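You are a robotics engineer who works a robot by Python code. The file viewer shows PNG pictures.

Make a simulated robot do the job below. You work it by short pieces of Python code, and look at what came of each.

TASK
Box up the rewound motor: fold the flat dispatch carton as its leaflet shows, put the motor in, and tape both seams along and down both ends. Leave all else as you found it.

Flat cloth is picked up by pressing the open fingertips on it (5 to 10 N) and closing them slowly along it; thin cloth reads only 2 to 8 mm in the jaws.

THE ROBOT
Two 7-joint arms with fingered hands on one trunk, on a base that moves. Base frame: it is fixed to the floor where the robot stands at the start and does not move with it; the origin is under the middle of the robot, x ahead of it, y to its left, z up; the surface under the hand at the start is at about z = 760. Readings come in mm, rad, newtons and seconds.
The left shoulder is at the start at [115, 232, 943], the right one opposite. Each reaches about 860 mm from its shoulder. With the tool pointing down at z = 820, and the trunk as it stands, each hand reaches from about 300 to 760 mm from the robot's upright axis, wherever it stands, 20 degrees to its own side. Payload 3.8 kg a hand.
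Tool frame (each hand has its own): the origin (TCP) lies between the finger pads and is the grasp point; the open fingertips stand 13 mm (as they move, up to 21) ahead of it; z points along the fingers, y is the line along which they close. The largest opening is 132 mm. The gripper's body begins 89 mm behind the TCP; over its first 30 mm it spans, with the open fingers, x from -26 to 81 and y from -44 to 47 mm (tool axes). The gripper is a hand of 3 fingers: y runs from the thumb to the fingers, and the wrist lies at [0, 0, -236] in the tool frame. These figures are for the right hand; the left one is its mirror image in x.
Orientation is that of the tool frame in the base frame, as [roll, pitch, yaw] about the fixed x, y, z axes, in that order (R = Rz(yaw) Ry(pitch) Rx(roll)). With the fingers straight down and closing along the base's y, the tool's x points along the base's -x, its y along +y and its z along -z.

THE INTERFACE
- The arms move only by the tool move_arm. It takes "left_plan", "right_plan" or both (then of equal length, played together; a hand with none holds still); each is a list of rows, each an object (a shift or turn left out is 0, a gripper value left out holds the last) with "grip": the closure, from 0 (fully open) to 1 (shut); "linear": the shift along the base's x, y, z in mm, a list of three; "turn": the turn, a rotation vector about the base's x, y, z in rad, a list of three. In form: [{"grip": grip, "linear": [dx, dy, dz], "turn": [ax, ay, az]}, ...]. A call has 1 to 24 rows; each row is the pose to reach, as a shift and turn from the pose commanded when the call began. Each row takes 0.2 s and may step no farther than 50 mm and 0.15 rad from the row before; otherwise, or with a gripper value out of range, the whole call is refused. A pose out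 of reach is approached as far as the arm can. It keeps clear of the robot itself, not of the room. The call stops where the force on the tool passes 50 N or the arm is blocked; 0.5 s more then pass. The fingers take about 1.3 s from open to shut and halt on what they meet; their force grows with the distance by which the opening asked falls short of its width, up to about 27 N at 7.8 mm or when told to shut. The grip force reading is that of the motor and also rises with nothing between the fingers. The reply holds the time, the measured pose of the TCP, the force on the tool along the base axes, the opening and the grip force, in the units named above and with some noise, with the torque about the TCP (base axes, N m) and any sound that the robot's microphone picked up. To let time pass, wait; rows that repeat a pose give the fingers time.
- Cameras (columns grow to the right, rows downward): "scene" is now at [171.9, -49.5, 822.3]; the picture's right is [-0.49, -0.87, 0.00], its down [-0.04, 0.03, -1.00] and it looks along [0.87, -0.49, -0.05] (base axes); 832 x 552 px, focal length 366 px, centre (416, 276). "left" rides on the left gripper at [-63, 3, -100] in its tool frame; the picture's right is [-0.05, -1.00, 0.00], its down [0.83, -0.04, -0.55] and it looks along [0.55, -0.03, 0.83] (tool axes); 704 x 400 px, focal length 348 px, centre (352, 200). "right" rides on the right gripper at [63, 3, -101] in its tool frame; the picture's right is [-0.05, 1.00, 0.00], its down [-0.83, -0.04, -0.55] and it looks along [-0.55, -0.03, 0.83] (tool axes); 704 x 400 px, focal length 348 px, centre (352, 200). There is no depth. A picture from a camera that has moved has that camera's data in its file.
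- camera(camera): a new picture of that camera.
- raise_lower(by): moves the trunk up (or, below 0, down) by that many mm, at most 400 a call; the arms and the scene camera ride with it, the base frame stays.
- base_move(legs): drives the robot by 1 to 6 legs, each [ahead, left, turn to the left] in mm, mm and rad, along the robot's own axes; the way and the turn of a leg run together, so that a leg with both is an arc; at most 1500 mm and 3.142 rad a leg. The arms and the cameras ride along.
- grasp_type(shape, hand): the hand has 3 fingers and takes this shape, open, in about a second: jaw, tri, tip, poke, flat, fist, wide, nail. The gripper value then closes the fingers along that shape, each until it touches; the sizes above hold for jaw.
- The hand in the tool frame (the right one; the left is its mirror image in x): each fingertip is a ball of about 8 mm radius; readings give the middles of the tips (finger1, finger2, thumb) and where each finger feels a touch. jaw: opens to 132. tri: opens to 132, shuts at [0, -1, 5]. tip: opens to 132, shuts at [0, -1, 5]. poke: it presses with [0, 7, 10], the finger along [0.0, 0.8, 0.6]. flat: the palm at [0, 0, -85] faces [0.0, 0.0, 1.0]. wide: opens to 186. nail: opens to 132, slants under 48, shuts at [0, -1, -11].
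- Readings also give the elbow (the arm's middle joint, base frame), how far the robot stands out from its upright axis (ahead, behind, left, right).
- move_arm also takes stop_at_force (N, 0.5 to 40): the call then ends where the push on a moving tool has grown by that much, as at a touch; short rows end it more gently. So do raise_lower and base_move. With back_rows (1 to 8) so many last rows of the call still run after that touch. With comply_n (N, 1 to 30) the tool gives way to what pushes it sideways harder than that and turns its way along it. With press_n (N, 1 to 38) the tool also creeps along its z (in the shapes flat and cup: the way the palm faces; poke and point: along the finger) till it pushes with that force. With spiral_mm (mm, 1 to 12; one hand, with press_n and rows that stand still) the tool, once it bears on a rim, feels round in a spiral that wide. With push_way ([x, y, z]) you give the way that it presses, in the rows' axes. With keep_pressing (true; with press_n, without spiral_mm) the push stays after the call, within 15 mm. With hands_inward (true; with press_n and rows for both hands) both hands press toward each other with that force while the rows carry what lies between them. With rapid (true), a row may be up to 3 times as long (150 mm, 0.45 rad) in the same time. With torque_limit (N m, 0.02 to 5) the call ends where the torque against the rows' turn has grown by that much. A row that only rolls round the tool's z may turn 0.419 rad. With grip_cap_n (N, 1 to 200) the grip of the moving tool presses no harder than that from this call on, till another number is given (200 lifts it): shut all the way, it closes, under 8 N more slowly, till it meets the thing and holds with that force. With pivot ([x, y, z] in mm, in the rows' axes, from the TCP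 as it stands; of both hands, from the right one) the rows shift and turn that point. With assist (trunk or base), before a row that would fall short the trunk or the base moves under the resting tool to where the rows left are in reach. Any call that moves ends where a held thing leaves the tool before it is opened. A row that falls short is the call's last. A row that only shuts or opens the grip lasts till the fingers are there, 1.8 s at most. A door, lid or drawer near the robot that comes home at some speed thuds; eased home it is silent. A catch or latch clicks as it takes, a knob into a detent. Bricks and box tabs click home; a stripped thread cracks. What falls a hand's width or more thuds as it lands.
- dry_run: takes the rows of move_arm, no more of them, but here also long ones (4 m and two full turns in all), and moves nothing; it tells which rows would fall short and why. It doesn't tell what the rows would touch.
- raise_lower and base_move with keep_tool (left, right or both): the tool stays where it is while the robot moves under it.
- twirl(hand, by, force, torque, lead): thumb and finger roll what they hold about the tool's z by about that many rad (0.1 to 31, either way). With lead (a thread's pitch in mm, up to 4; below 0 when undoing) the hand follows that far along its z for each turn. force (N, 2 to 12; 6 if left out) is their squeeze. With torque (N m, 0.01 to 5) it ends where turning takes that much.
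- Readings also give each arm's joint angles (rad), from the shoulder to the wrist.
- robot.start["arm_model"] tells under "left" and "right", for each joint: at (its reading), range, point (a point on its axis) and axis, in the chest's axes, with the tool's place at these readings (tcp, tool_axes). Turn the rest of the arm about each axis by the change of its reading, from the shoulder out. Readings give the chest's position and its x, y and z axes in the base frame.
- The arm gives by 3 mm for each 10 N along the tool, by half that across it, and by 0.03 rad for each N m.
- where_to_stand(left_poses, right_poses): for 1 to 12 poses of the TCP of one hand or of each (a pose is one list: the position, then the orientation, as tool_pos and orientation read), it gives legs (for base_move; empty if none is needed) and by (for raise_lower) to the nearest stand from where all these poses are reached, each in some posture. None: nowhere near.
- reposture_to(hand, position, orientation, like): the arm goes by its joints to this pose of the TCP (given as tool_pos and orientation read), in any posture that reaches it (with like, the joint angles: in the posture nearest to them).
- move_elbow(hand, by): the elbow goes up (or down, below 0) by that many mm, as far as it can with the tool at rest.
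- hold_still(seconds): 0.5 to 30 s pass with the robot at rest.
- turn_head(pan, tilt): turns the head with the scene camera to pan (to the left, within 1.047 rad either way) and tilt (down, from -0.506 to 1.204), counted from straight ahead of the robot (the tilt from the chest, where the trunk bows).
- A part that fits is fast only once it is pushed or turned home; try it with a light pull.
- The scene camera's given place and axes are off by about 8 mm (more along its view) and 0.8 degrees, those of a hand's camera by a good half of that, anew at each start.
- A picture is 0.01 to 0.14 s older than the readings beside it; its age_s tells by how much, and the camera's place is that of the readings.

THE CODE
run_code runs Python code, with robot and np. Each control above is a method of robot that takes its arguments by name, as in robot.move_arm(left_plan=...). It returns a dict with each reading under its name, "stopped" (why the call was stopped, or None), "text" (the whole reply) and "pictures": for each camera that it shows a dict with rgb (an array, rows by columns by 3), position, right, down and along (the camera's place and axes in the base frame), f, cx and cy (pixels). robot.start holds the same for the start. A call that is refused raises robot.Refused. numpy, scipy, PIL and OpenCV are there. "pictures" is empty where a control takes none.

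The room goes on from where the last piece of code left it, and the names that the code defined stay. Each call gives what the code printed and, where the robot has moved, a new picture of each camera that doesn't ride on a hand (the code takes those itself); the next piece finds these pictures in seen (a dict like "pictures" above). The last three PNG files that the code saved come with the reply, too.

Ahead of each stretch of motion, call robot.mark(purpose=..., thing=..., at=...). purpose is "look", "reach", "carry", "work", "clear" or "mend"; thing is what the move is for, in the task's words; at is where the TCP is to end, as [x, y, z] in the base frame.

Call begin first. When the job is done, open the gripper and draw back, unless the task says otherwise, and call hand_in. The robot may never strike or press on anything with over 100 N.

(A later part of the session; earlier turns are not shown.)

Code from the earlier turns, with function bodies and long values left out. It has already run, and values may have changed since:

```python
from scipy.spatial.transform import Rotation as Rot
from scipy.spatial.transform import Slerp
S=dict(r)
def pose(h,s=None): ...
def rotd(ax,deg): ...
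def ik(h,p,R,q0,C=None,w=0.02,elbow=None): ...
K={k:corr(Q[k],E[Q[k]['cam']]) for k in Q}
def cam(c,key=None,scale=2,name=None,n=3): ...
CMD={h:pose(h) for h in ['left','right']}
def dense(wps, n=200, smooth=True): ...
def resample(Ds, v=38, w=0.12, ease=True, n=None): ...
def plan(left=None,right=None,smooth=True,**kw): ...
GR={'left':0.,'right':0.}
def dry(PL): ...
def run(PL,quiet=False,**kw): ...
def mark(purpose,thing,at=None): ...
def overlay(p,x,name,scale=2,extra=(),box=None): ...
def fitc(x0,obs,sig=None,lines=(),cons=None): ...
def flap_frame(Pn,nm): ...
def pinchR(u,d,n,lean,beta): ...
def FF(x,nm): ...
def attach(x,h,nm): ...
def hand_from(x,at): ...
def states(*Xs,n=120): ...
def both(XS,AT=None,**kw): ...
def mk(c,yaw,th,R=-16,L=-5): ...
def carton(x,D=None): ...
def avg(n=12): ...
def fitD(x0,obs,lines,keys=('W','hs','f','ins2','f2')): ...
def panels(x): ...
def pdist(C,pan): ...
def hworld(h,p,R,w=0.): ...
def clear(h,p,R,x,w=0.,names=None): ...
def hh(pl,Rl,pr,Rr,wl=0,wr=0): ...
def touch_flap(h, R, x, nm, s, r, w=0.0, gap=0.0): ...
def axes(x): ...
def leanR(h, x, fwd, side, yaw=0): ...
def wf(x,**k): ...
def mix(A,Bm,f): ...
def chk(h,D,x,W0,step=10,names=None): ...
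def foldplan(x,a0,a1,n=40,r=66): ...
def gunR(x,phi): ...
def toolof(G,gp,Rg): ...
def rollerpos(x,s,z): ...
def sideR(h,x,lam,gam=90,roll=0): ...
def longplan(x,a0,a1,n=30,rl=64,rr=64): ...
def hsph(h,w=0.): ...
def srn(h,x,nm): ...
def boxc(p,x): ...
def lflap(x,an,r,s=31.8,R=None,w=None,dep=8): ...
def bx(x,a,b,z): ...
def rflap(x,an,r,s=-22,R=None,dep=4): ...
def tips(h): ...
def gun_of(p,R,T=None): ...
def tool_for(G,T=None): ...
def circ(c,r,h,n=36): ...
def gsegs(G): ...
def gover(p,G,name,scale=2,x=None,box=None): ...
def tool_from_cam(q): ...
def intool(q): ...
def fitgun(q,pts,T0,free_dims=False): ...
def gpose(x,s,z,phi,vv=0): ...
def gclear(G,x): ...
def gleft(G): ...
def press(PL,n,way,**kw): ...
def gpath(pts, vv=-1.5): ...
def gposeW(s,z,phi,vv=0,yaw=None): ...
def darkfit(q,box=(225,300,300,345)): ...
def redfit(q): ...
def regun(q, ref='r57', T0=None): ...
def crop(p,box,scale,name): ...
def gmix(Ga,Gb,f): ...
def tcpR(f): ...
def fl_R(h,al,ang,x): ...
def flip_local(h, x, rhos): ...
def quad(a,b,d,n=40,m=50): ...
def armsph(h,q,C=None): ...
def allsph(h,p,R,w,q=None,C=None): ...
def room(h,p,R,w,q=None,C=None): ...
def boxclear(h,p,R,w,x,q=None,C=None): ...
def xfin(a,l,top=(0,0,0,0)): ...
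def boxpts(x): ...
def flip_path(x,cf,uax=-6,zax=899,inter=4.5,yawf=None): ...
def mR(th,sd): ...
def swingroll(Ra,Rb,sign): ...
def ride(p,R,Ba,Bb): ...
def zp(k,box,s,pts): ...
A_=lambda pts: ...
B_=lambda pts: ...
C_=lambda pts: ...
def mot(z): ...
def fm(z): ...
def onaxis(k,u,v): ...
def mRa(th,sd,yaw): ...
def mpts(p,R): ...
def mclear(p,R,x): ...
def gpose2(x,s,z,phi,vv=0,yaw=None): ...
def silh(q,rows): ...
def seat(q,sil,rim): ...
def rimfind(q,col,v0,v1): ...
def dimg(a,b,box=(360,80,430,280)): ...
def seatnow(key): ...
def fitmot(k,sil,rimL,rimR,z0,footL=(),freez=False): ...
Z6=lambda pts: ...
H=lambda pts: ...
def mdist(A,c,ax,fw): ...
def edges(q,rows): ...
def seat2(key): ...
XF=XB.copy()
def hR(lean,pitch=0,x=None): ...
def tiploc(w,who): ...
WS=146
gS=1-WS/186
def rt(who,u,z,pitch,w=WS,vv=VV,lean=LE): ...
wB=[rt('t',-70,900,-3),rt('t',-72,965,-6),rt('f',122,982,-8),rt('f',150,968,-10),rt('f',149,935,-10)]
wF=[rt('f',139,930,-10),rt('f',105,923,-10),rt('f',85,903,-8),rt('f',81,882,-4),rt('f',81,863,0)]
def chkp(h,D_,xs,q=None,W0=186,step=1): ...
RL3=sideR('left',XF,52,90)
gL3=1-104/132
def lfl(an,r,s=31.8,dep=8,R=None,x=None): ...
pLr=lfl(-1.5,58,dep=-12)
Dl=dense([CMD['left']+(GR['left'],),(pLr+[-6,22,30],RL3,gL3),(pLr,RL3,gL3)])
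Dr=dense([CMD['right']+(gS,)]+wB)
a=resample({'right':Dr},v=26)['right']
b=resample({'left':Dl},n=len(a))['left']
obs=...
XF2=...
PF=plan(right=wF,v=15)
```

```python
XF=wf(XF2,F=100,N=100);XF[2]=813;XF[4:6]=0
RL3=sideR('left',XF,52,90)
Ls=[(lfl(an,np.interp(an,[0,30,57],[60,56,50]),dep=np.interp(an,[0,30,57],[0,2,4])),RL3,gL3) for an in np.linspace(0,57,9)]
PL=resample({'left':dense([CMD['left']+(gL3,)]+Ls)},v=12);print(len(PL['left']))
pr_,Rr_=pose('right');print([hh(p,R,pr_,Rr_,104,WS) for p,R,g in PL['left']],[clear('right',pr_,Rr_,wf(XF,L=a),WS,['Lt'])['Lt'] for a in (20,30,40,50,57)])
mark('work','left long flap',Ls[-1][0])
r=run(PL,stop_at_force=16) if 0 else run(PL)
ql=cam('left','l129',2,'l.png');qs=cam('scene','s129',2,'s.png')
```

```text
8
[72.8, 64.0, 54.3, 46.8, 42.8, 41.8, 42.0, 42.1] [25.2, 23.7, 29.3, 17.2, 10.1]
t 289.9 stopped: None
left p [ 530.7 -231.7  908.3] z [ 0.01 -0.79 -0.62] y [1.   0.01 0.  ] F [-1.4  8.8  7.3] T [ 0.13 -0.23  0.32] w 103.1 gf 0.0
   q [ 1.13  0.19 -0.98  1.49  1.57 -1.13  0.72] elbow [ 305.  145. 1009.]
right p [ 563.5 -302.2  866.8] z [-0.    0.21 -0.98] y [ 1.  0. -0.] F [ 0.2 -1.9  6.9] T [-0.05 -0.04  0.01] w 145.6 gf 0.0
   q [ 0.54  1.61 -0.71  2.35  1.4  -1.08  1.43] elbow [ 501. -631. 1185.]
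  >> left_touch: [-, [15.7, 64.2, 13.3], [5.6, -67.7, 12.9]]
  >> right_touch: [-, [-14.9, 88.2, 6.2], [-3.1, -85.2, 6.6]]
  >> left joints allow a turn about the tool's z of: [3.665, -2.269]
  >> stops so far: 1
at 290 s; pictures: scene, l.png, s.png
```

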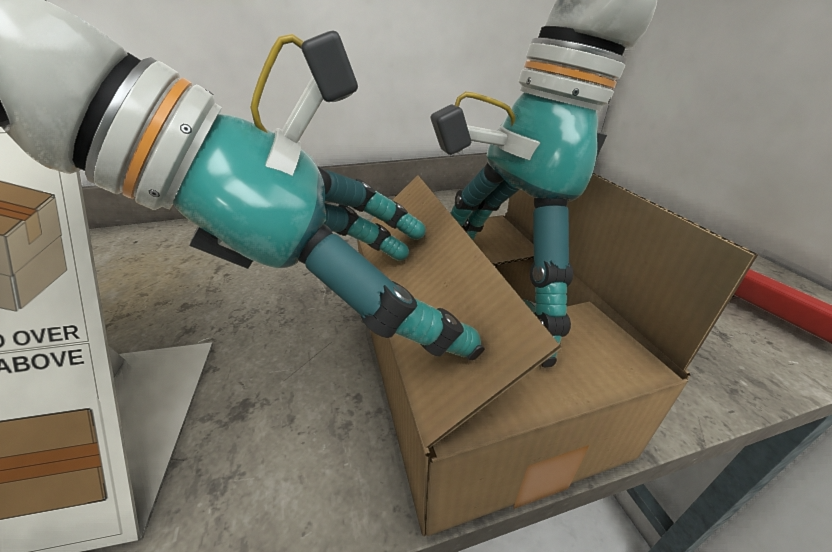

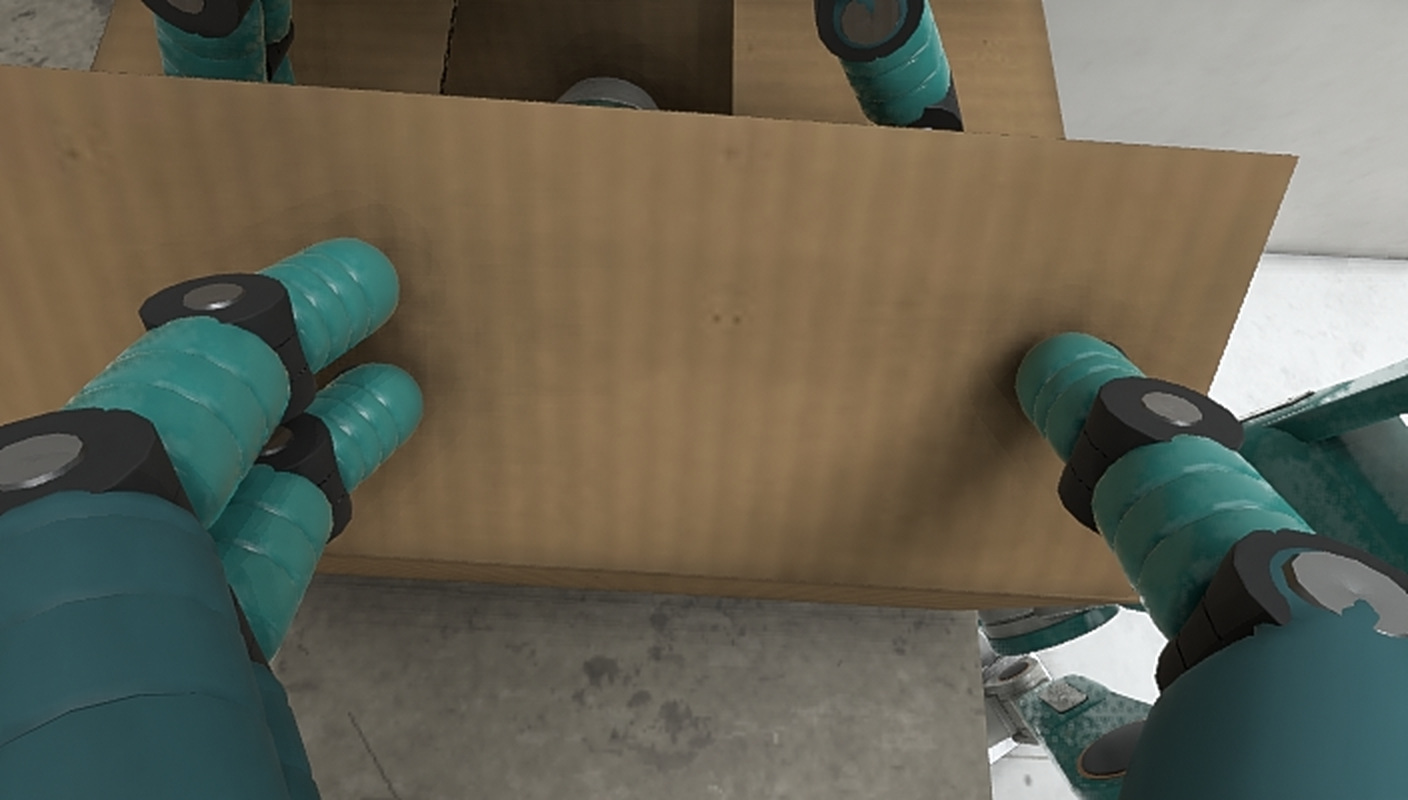

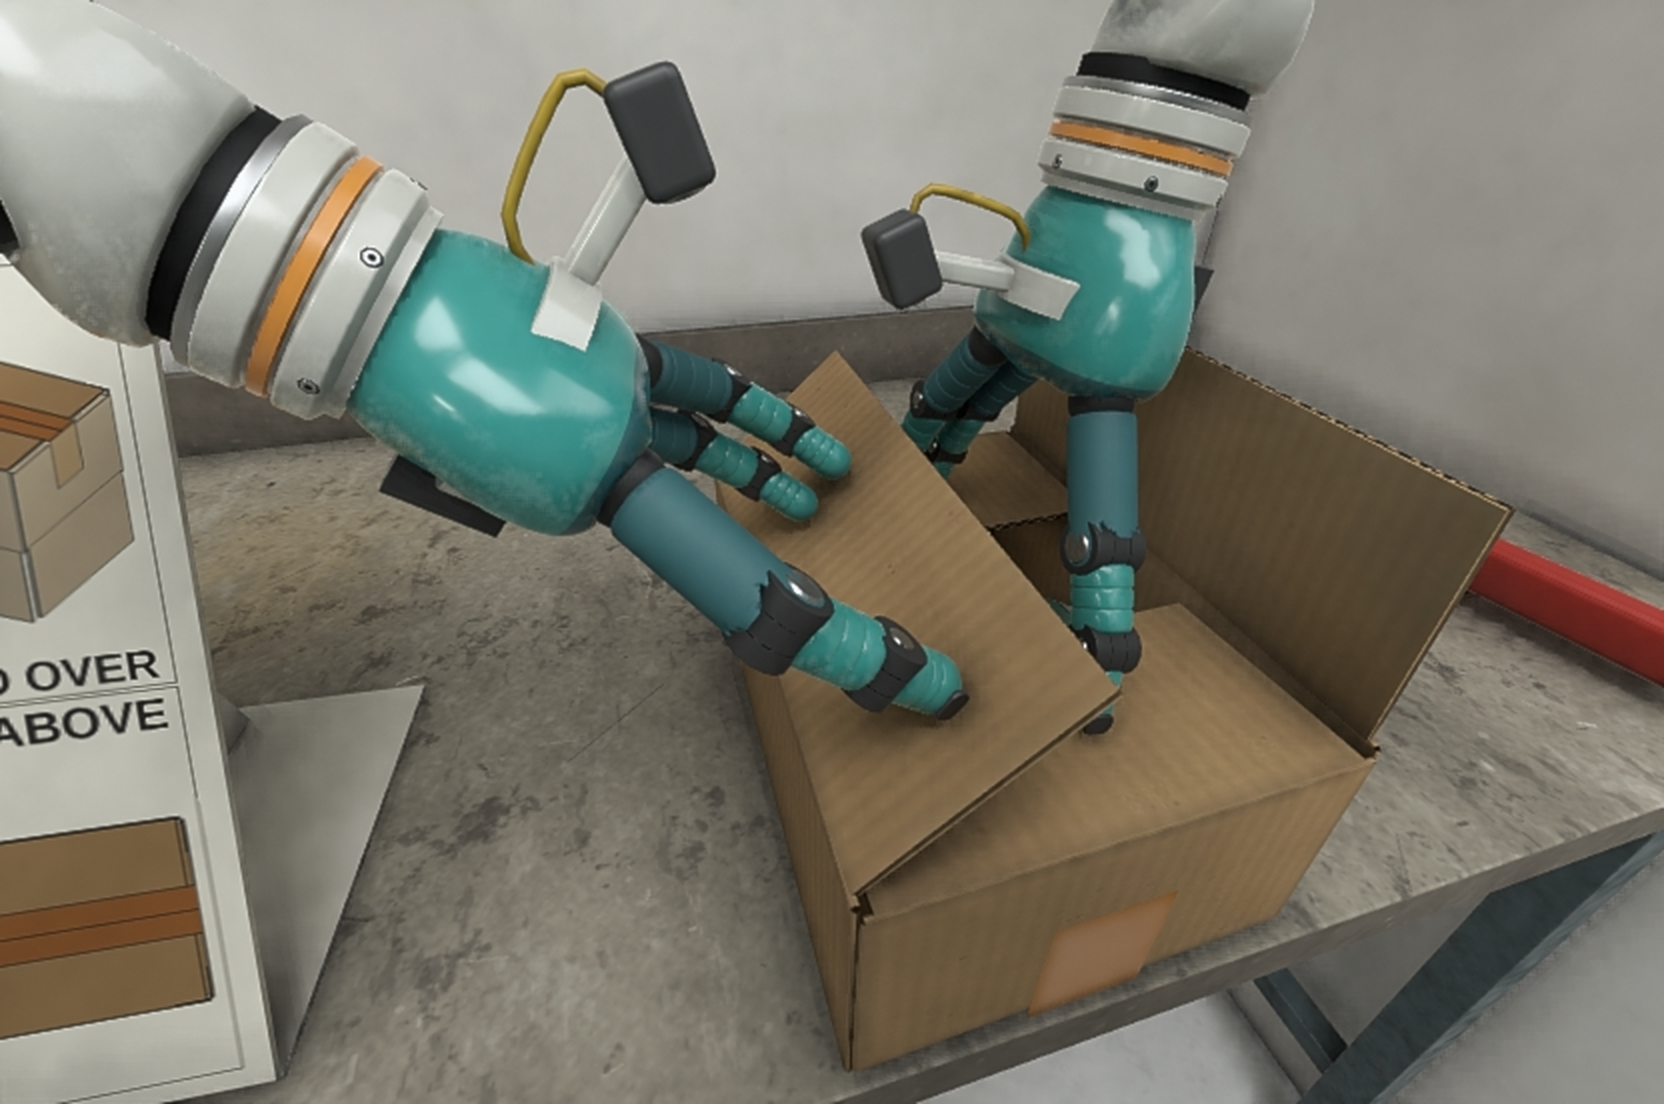

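```python
obs=[('s129',k,u/2,v/2) for k,u,v in [('Ltf0o',837,351),('Ltf1o',1119,688),('Rtf0',1509,510),('Lbw1o',847,1070),('Rbw0o',1276,917),('Ltw1o',853,897),('Rtw0o',1379,748)]]+[('l129','Ltf1o',649,78)]
XF3=fitc(wf(XF,L=54),obs,sig=[6,6,1,2,.2,.2,1.5,4,.1,10,.1]+[.1]*4,lines=[('l129','Ltf0o','Ltf1o',0,33),('l129','Lbw0o','Lbw1o',200,289),('l129','Lbw0o','Lbw1o',480,305)])
XF=XF3.copy();XF[4:6]=0;XF[2]=813
RR3=sideR('right',XF,44,90,0);g150=1-150/186
def rfl(an,r,s=28,dep=4,R=None,w=150):
    R=RR3 if R is None else R;xx=wf(XF,R=an);t,d,n=flap_frame(carton(xx),'Rt')
    return touch_flap('right',R,xx,'Rt',s,r,w)-dep*n
p1,R1=CMD['right'];sr=Slerp([0,1],Rot.from_matrix([R1,RR3]));gO=1-154/186
pRr=rfl(0,62,dep=-10);print(boxc(pRr,XF))
wR=[(p1+[0,-3,22],R1,gO),(bx(XF,3,-22,935),R1,gO),(bx(XF,12,-62,992),sr(0.35).as_matrix(),gO),(bx(XF,22,-116,985),sr(0.8).as_matrix(),g150),(pRr+[0,-4,22],RR3,g150),(pRr,RR3,g150)]
Dr=dense([CMD['right']+(GR['right'],)]+wR);a=resample({'right':Dr},v=26,w=0.1)['right'];n=len(a)
RL4=sideR('left',XF,52,90,3.8);sl=Slerp([0,1],Rot.from_matrix([CMD['left'][1],RL4]))
angs=np.interp(np.arange(n),[0,1,3,5,n-3,n-1],[57,58,61,70,90,90]);b=[]
for an in angs:
    f=(an-57)/33;R=sl(f).as_matrix();b.append((lfl(an,50+8*f,s=27,dep=4+2.5*f,R=R),R,gL3))
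print(boxc(CMD['left'][0],XF).round(1),boxc(b[0][0],XF).round(1),boxc(b[-1][0],XF).round(1))
q=np.array(S['right_joint angles'])
for an,l_,r_ in zip(angs,b,a):
    q,e=ik('right',r_[0],r_[1],q);c=clear('right',r_[0],r_[1],wf(XF,L=an-3),152,['Lt','Rt'])
    print(round(an),boxc(r_[0],XF).round(),q.round(2),round(e),c,hh(l_[0],l_[1],r_[0],r_[1],104,152),room('right',r_[0],r_[1],152,q)['wall'])
r=dry({'left':b,'right':a})
```

```text
fit [ 564.6 -294.5  813.6   -0.4    0.1   -0.2   91.5    0.4  100.    48.8  100.    90.    90.    90.    90. ] res [-2.8 -1.3 -2.4 -0.3  0.   0.  -2.6  1.8 -2.6  1.5 -3.5  5.7  0.4  0.1 -1.5 -4.7  1.7  2.9  2.9]
[  30.4 -119.4  927. ]
[-35.4  57.7 907.4] [-29.4  57.7 907. ] [-29.4  32.  878.3]
57 [  0. -10. 876.] [ 0.54  1.64 -0.7   2.35  1.43 -1.08  1.42] 0 {'Rt': 17.0, 'Lt': 11.3} 44.3 134
58 [  0. -13. 896.] [ 0.56  1.7  -0.67  2.37  1.51 -1.07  1.4 ] 0 {'Rt': 32.3, 'Lt': 10.0} 42.3 132
60 [  2. -18. 920.] [ 0.58  1.77 -0.63  2.38  1.6  -1.07  1.36] 0 {'Rt': 38.3, 'Lt': 11.7} 47.4 130
61 [  4. -25. 943.] [ 0.58  1.88 -0.62  2.38  1.73 -1.    1.28] 0 {'Rt': 37.2, 'Lt': 30.9} 62.9 128
66 [  6. -35. 964.] [ 0.61  2.04 -0.68  2.38  1.91 -0.86  1.11] 0 {'Rt': 33.6, 'Lt': 58.1} 86.5 129
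70 [  9. -48. 984.] [ 0.69  2.17 -0.81  2.36  2.11 -0.78  0.88] 0 {'Rt': 29.4, 'Lt': 86.6} 106.9 129
74 [ 13. -67. 992.] [ 0.8   2.25 -1.01  2.33  2.31 -0.72  0.59] 0 {'Rt': 24.2, 'Lt': 108.1} 126.9 126
78 [ 16. -90. 990.] [ 0.9   2.3  -1.22  2.27  2.5  -0.71  0.3 ] 0 {'Rt': 20.4, 'Lt': 124.9} 143.5 118
82 [  20. -111.  987.] [ 1.    2.31 -1.41  2.2   2.66 -0.74  0.05] 0 {'Rt': 27.4, 'Lt': 140.4} 158.5 111
86 [  26. -120.  975.] [ 1.06  2.27 -1.56  2.13  2.78 -0.76 -0.15] 0 {'Rt': 23.8, 'Lt': 143.1} 162.8 105
90 [  30. -123.  952.] [ 1.2   2.22 -1.77  2.07  2.83 -0.75 -0.27] 0 {'Rt': 15.0, 'Lt': 134.7} 156.6 99
90 [  30. -122.  935.] [ 1.27  2.18 -1.88  2.05  2.83 -0.72 -0.3 ] 0 {'Rt': 13.2, 'Lt': 123.9} 148.2 97
90 [  30. -119.  927.] [ 1.3   2.16 -1.92  2.05  2.83 -0.7  -0.31] 0 {'Rt': 10.9, 'Lt': 117.8} 143.3 97
DRY 13 rows: every row is in reach
left fingertips at the last pose, as now bent (base frame): [[460.0, -466.0, 887.0], [466.0, -453.0, 868.0], [350.0, -415.0, 870.0]]
right fingertips at the last pose, as now bent (base frame): [[488.0, -618.0, 934.0], [483.0, -636.0, 918.0], [332.0, -568.0, 926.0]]
at 290 s; pictures: scene
```

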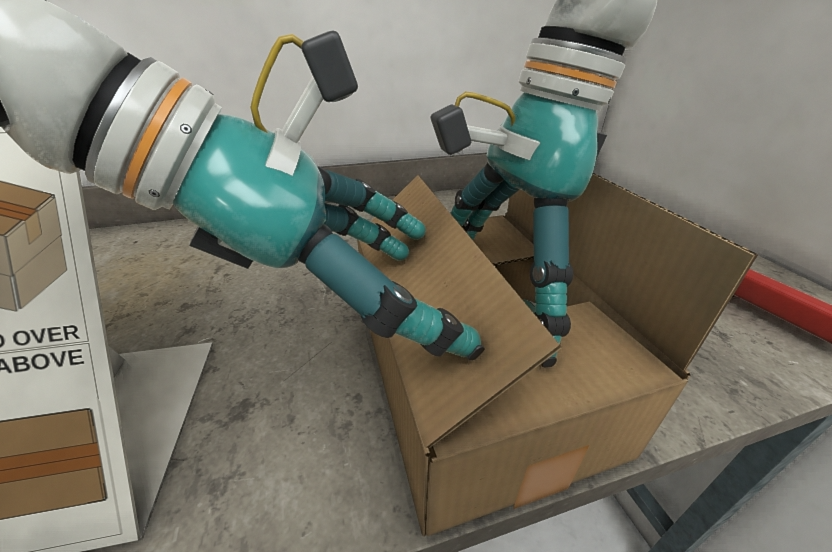

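```python
RR3=sideR('right',XF,27,90,0);sr=Slerp([0,1],Rot.from_matrix([R1,RR3]))
pRr=rfl(0,62,dep=-10);print(boxc(pRr,XF))
wR=[(p1+[0,-4,22],R1,gO),(bx(XF,5,-24,930),R1,gO),(bx(XF,16,-62,984),sr(0.35).as_matrix(),gO),(bx(XF,26,-114,980),sr(0.8).as_matrix(),g150),(pRr+[0,-4,22],RR3,g150),(pRr,RR3,g150)]
Dr=dense([CMD['right']+(GR['right'],)]+wR);a=resample({'right':Dr},v=24,w=0.1)['right'];n=len(a)
angs=np.interp(np.arange(n),[0,1,3,5,n-3,n-1],[59,61,64,72,90,90]);b=[]
for an in angs:
    f=(an-57)/33;R=sl(f).as_matrix();b.append((lfl(an,50+8*f,s=30,dep=4+3*f,R=R),R,gL3))
q=np.array(S['right_joint angles'])
for an,l_,r_ in zip(angs,b,a):
    q,e=ik('right',r_[0],r_[1],q);c=clear('right',r_[0],r_[1],wf(XF,L=an-6),152,['Lt','Rt'])
    print(round(an),boxc(r_[0],XF).round(),q.round(2),round(e),c,hh(l_[0],l_[1],r_[0],r_[1],104,152),room('right',r_[0],r_[1],152,q)['wall'])
Rs_=[(rfl(an,np.interp(an,[0,40,90],[62,58,47]),dep=np.interp(an,[0,30,90],[0,2,5])),RR3,g150) for an in np.linspace(0,90,13)]
for p,R,g in Rs_[::3]:
    q,e=ik('right',p,R,q);print(boxc(p,XF).round(),q.round(2),round(e),hh(b[-1][0],b[-1][1],p,R,104,150))
r=dry({'left':b,'right':a})
```

```text
[  30.4 -121.   927. ]
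59 [  0. -10. 876.] [ 0.54  1.64 -0.7   2.35  1.43 -1.07  1.42] 0 {'Rt': 16.5, 'Lt': 12.8} 44.0 134
61 [  1. -14. 896.] [ 0.55  1.7  -0.67  2.37  1.51 -1.07  1.39] 0 {'Rt': 31.4, 'Lt': 11.5} 42.3 132
62 [  3. -20. 919.] [ 0.57  1.78 -0.64  2.38  1.61 -1.06  1.35] 0 {'Rt': 35.6, 'Lt': 13.8} 49.2 129
64 [  6. -28. 941.] [ 0.57  1.89 -0.62  2.37  1.73 -1.    1.27] 0 {'Rt': 33.5, 'Lt': 32.3} 65.2 128
68 [ 10. -39. 962.] [ 0.6   2.01 -0.65  2.36  1.88 -0.92  1.14] 0 {'Rt': 29.9, 'Lt': 57.6} 86.1 128
72 [ 14. -53. 981.] [ 0.65  2.13 -0.74  2.34  2.04 -0.85  0.96] 0 {'Rt': 24.0, 'Lt': 84.5} 111.4 130
76 [ 19. -75. 984.] [ 0.71  2.22 -0.89  2.31  2.18 -0.78  0.73] 0 {'Rt': 14.4, 'Lt': 104.3} 130.5 130
81 [ 23. -99. 982.] [ 0.77  2.27 -1.04  2.27  2.31 -0.75  0.52] 0 {'Rt': 17.8, 'Lt': 122.7} 147.8 127
86 [  28. -119.  974.] [ 0.83  2.28 -1.19  2.22  2.42 -0.73  0.31] 0 {'Rt': 19.4, 'Lt': 135.9} 161.4 122
90 [  30. -125.  952.] [ 0.83  2.24 -1.28  2.19  2.46 -0.68  0.22] 0 {'Rt': 14.8, 'Lt': 130.5} 157.5 119
90 [  30. -124.  935.] [ 0.81  2.2  -1.3   2.18  2.44 -0.63  0.21] 0 {'Rt': 13.2, 'Lt': 120.6} 150.1 118
90 [  30. -121.  927.] [ 0.8   2.18 -1.3   2.18  2.42 -0.61  0.22] 0 {'Rt': 10.7, 'Lt': 114.7} 145.6 118
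[  30. -111.  927.] [ 0.79  2.17 -1.27  2.2   2.39 -0.6   0.28] 0 136.9
[ 30. -83. 927.] [ 0.77  2.12 -1.19  2.23  2.27 -0.59  0.46] 0 112.1
[ 30. -59. 914.] [ 0.75  2.04 -1.14  2.25  2.11 -0.57  0.64] 0 86.2
[ 30. -46. 893.] [ 0.74  1.96 -1.14  2.24  1.97 -0.55  0.76] 0 68.1
[ 30. -43. 877.] [ 0.72  1.91 -1.15  2.23  1.91 -0.52  0.8 ] 0 63.2
DRY 12 rows: every row is in reach
left fingertips at the last pose, as now bent (base frame): [[457.0, -465.0, 886.0], [464.0, -452.0, 867.0], [347.0, -414.0, 869.0]]
right fingertips at the last pose, as now bent (base frame): [[488.0, -618.0, 931.0], [482.0, -639.0, 920.0], [332.0, -569.0, 926.0]]
at 290 s; pictures: scene
```

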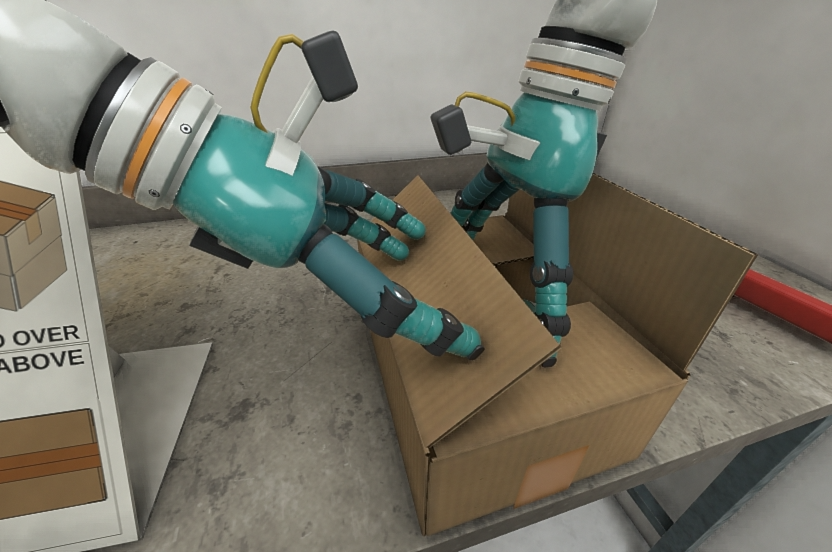

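```python
mark('work','long flaps',pRr)
r=run({'left':b,'right':a})
ql=cam('left','l130',2,'l.png');qs=cam('scene','s130',2,'s.png')
```

```text
t 293.5 stopped: None
left p [ 534.6 -261.9  881.4] z [ 0.04 -0.79 -0.61] y [ 1.   -0.01  0.07] F [1.2 2.  9.2] T [-0.04 -0.03  0.19] w 104.4 gf 0.0
   q [ 1.09  0.11 -1.02  1.42  1.52 -1.05  0.63] elbow [304. 120. 998.]
right p [ 594.2 -415.8  926.6] z [ 0.    0.45 -0.89] y [ 1.   -0.01 -0.  ] F [-0.8 -1.   1.3] T [ 0.02 -0.02 -0.06] w 150.9 gf 0.1
   q [ 0.72  2.17 -1.23  2.18  2.44 -0.6   0.22] elbow [ 408. -647. 1334.]
  >> left_touch: [-, [15.8, 64.8, 14.2], [5.4, -66.8, 12.5]]
  >> right_touch: [[17.7, 82.5, 2.7], -, -]
  >> left joints allow a turn about the tool's z of: [3.491, -2.443]
  >> right joints allow a turn about the tool's z of: [3.142, -3.316]
  >> stops so far: 1
at 294 s; pictures: scene, l.png, s.png
```

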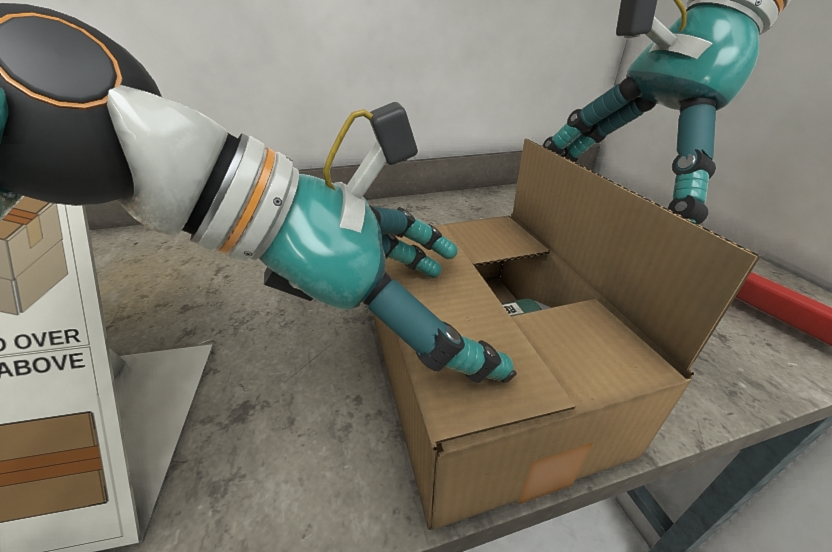

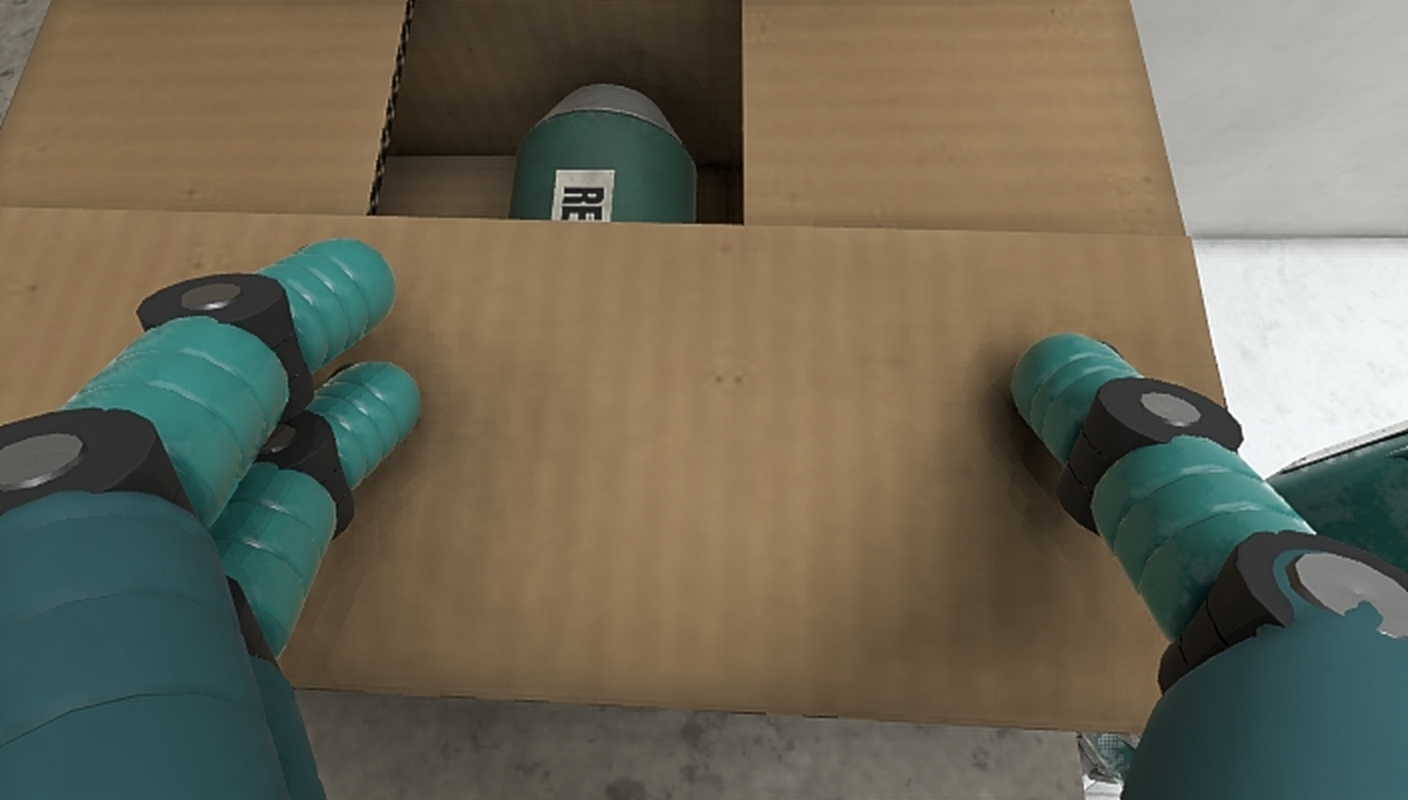

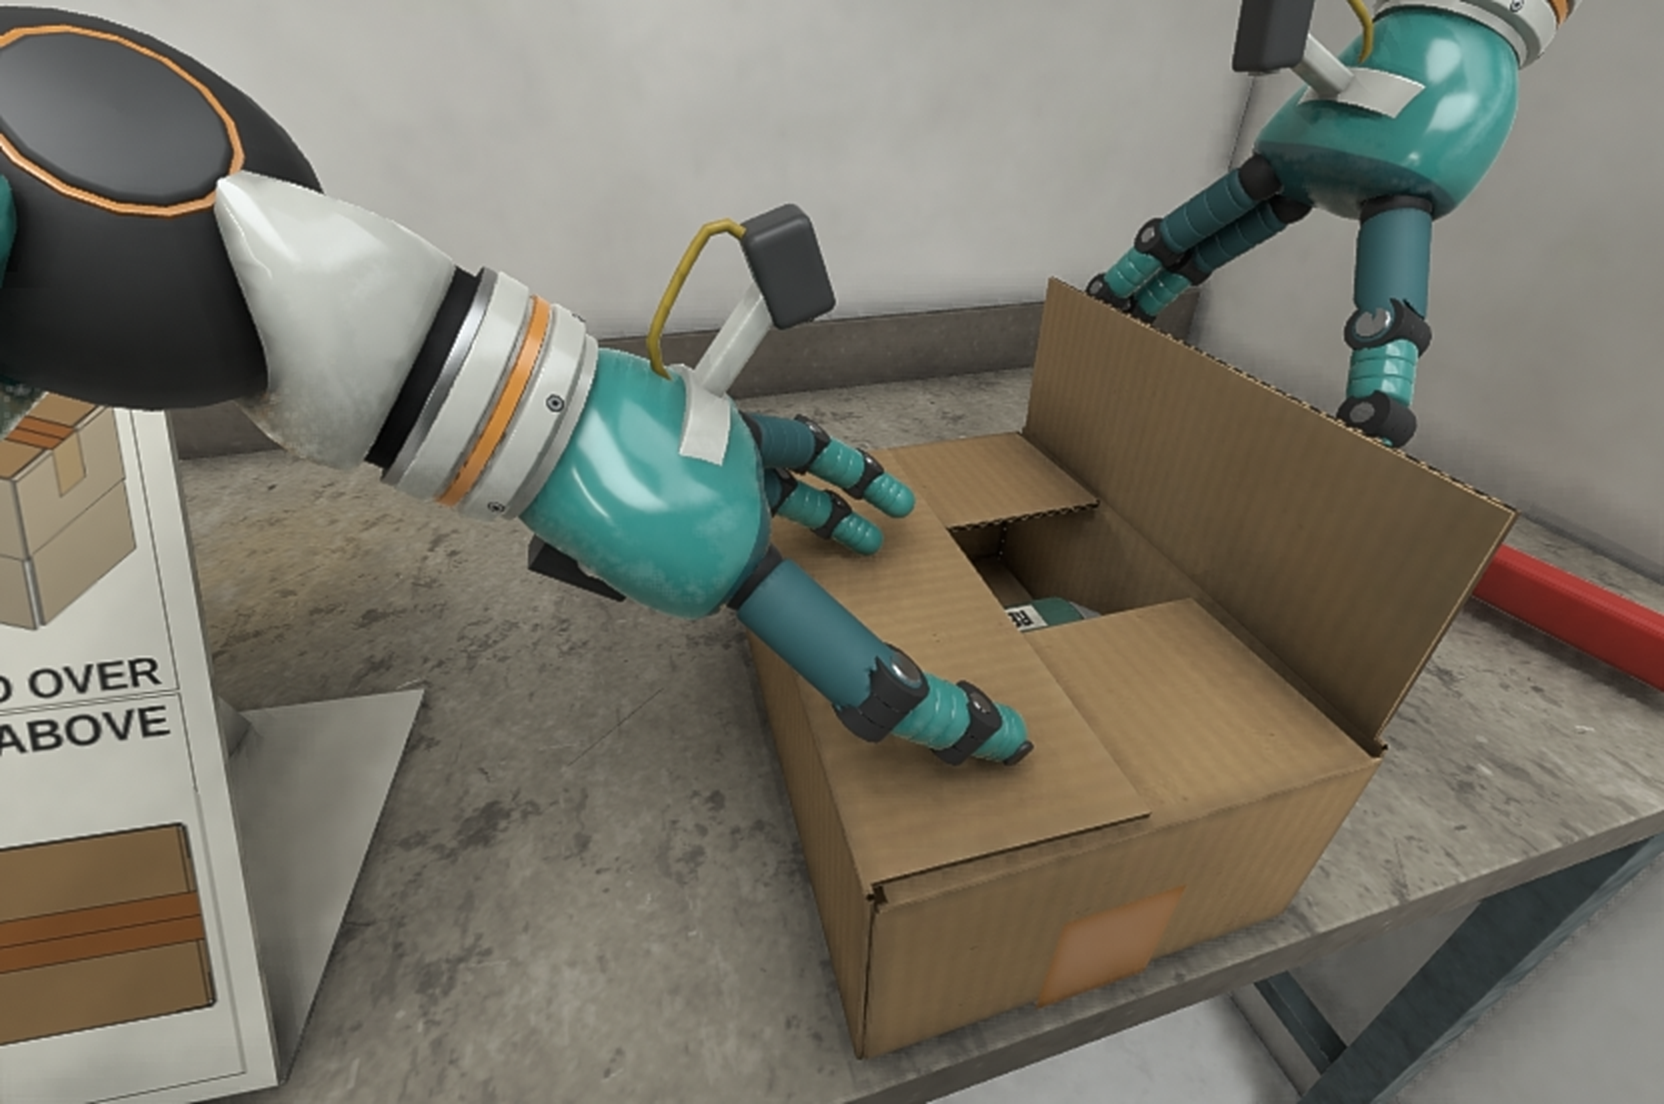

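```python
obs=[('s130',k,u/2,v/2) for k,u,v in [('Ltf1o',1150,816),('Rtf0',1513,513),('Rtf1',1051,278),('Lbw1o',862,1058),('Rbw0o',1280,915),('Ltw1o',872,890),('Rtw0o',1386,748),('Ntf1o',1192,598),('Ftf0o',1098,499)]]+[('l130','Ltf1o',595.5,118)]
XF4=fitc(wf(XF,L=88,F=89,N=89),obs,sig=[10,10,1,4,.2,.2,1.5,4,2,3,2]+[.1]*4,lines=[('l130','Ltf0o','Ltf1o',0,103),('l130','Ltf0o','Ltf1o',300,111),('l130','Lth0o','Lth1o',200,347),('l130','Lth0o','Lth1o',520,365),('l130','Ntf0o','Ntf1o',371,50),('l130','Ftf0o','Ftf1o',193,50)])
overlay(K['s130'],XF4,'s.png');overlay(K['l130'],XF4,'l.png')
```

```text
fit [ 566.5 -301.2  814.9   -1.     0.2    0.1   91.6    1.1   89.5   92.    90.7   90.    90.    90.    90. ] res [-0.8  0.   1.7 -0.8 -3.4 -1.6 -4.7  2.6 -1.   1.3 -5.1  3.5  1.3 -0.7 -0.7 -0.6  0.5  0.3 -1.8 -2.1 -0.7  0.9  2.1  3.   0.5 -0.2]
at 294 s; pictures: s.png, l.png
```

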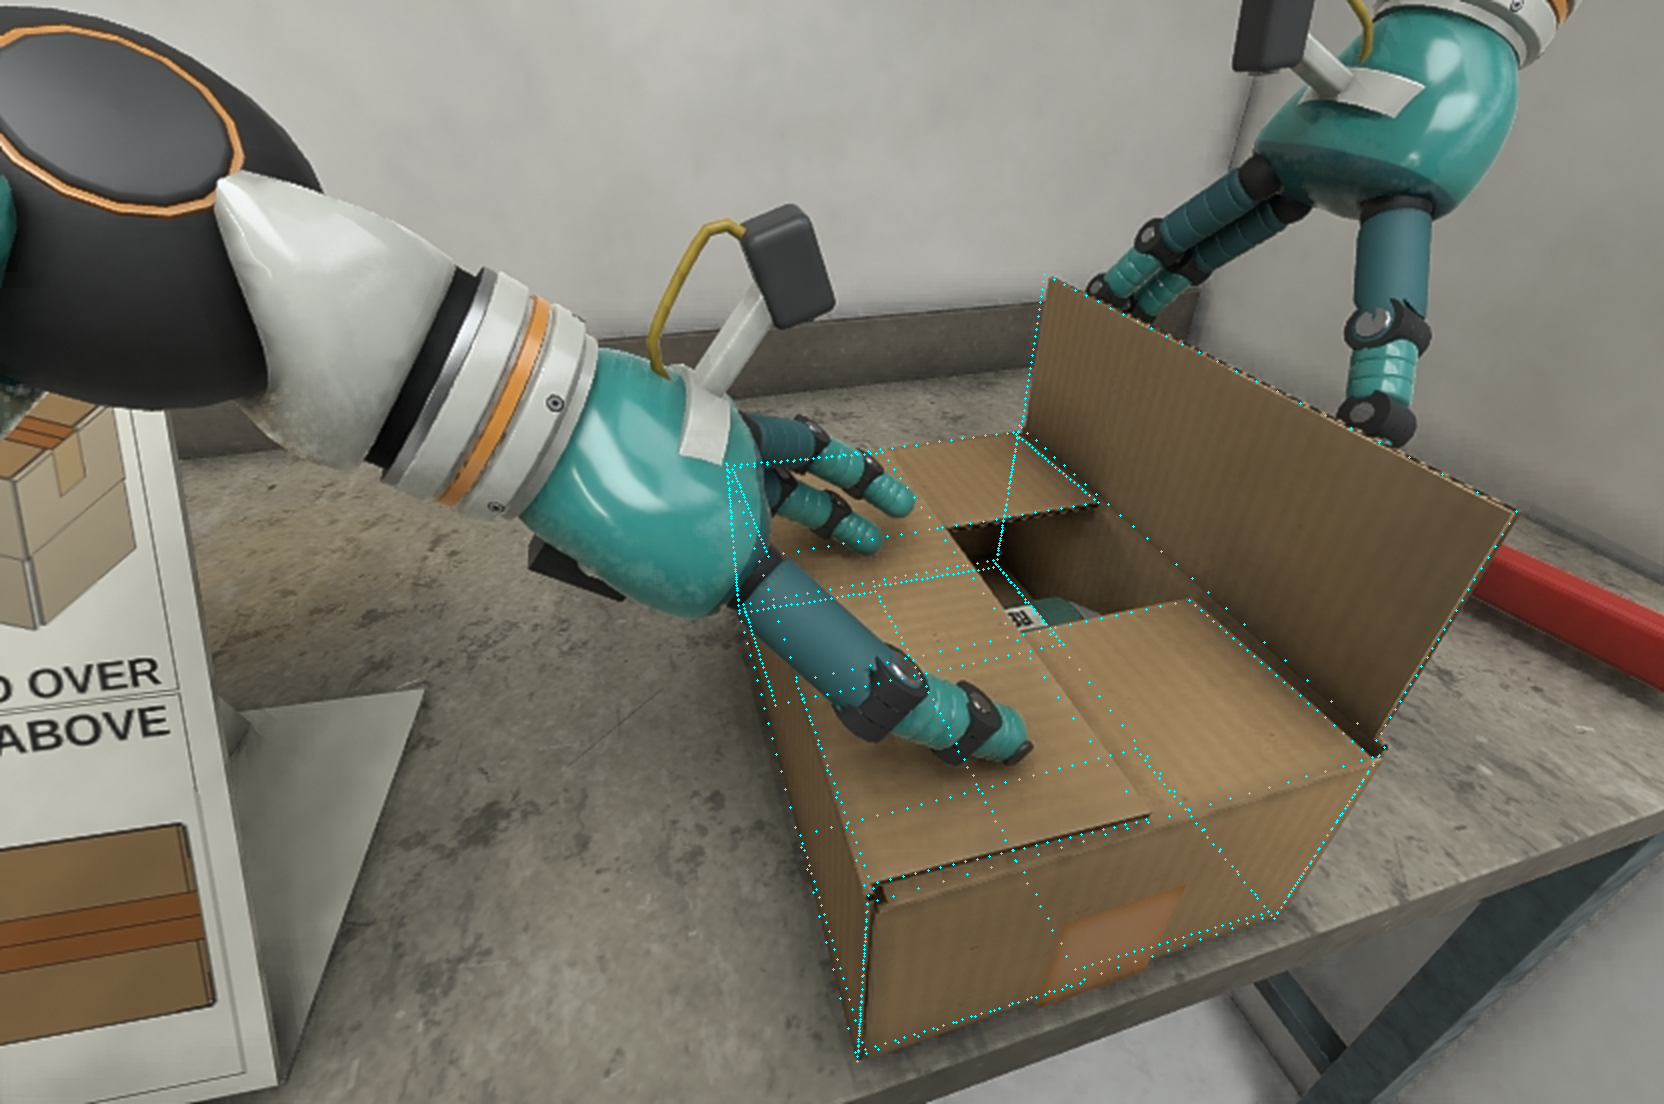

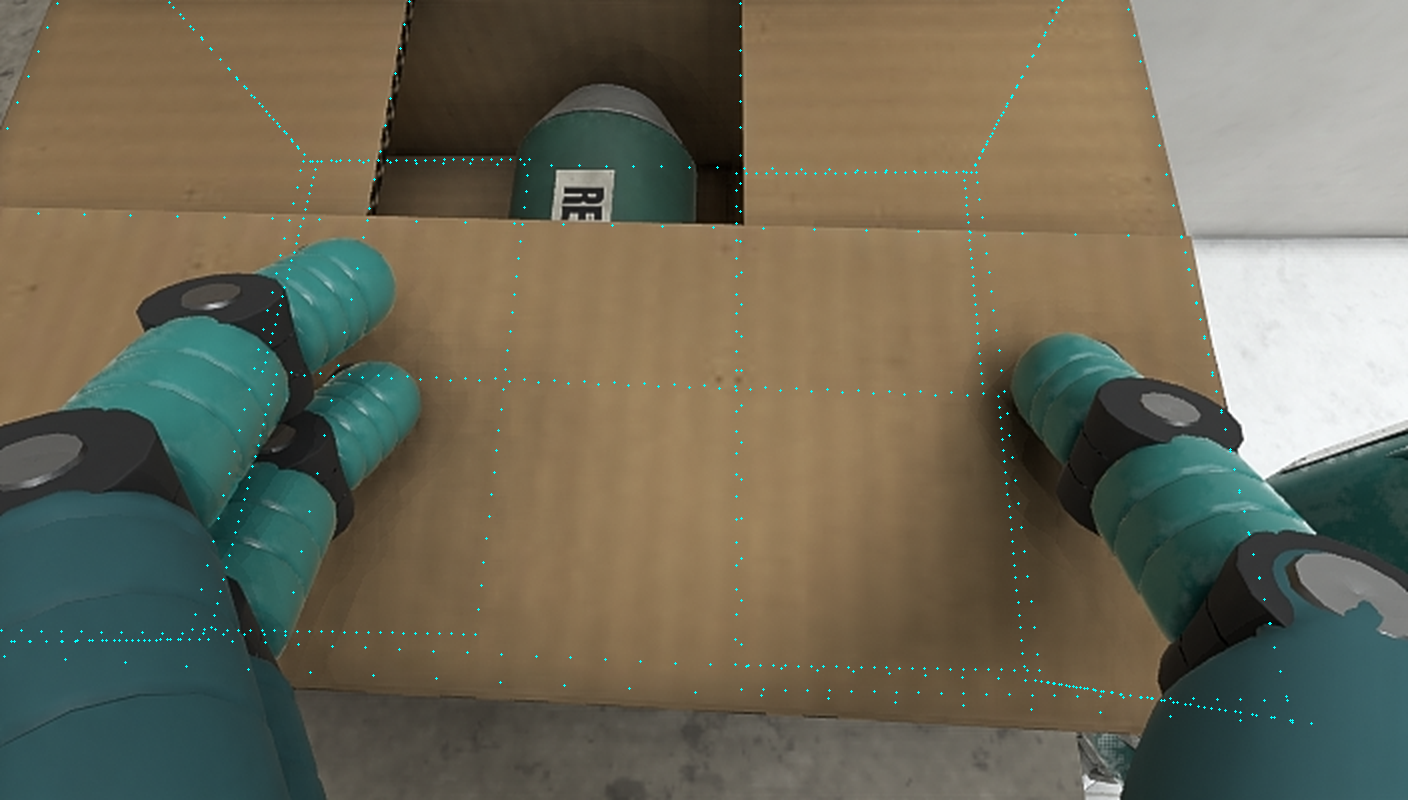

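```python
from scipy.optimize import brentq
XF=XF4.copy();XF[4:6]=0;XF[2]=813.5
def evenR(h,R0,x,nm,w):
    t,d,n=flap_frame(carton(x),nm);C,r=hsph(h,w);tip=C[:,2]>-30;mt=tip&(C[:,1]<0);mf=tip&(C[:,1]>0)
    g=lambda R,m:((C[m]@R.T)@n-r[m]).min()
    b=brentq(lambda b:g(rotd(d,b)@R0,mt)-g(rotd(d,b)@R0,mf),-15,15);return rotd(d,b)@R0
RR3=sideR('right',XF,27,90,0);Rs_=[]
for an in np.linspace(4,90,12):
    R=evenR('right',RR3,wf(XF,R=an),'Rt',150);Rs_.append((rfl(an,np.interp(an,[0,40,90],[63,60,47]),s=22,dep=np.interp(an,[0,30,90],[0,3,5]),R=R),R,g150))
PL=resample({'right':dense([CMD['right']+(g150,)]+Rs_)},v=12);print(len(PL['right']),boxc(Rs_[0][0],XF),boxc(CMD['right'][0],XF),boxc(Rs_[-1][0],XF))
pl_,Rl_=pose('left');print([clear('left',pl_,Rl_,wf(XF,R=a),104,['Rt'])['Rt'] for a in (50,60,70,80,90)])
mark('work','right long flap',Rs_[-1][0])
r=run(PL)
ql=cam('left','l131',2,'l.png');qs=cam('scene','s131',2,'s.png');qr=cam('right','r131',2,'r.png')
```

```text
11 [  24.6 -100.7  929.1] [  29.7 -114.   927. ] [ 24.6 -43.  874.9]
[48.2, 34.2, 22.6, 18.6, 23.5]
t 296.2 stopped: None
left p [ 534.3 -262.1  881.4] z [ 0.03 -0.79 -0.61] y [ 1.   -0.01  0.07] F [1.6 0.6 9.6] T [-0.02 -0.03  0.1 ] w 103.2 gf 0.0
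   q [ 1.09  0.11 -1.02  1.42  1.52 -1.05  0.63] elbow [304. 120. 998.]
right p [ 589.8 -341.6  876.6] z [ 0.04  0.46 -0.89] y [ 1.   -0.02  0.03] F [2.5 0.5 6.3] T [ 0.    0.39 -0.08] w 148.4 gf 1.6
   q [ 0.53  1.93 -1.    2.25  1.86 -0.47  0.84] elbow [ 459. -645. 1274.]
  >> left_touch: [-, [16.5, 63.0, 13.7], [5.0, -66.1, 13.4]]
  >> right_touch: [-, [-14.9, 81.9, 6.5], [-4.6, -89.3, 7.2]]
  >> right joints allow a turn about the tool's z of: [2.094, -3.84]
  >> stops so far: 1
at 296 s; pictures: scene, l.png, s.png, r.png
```

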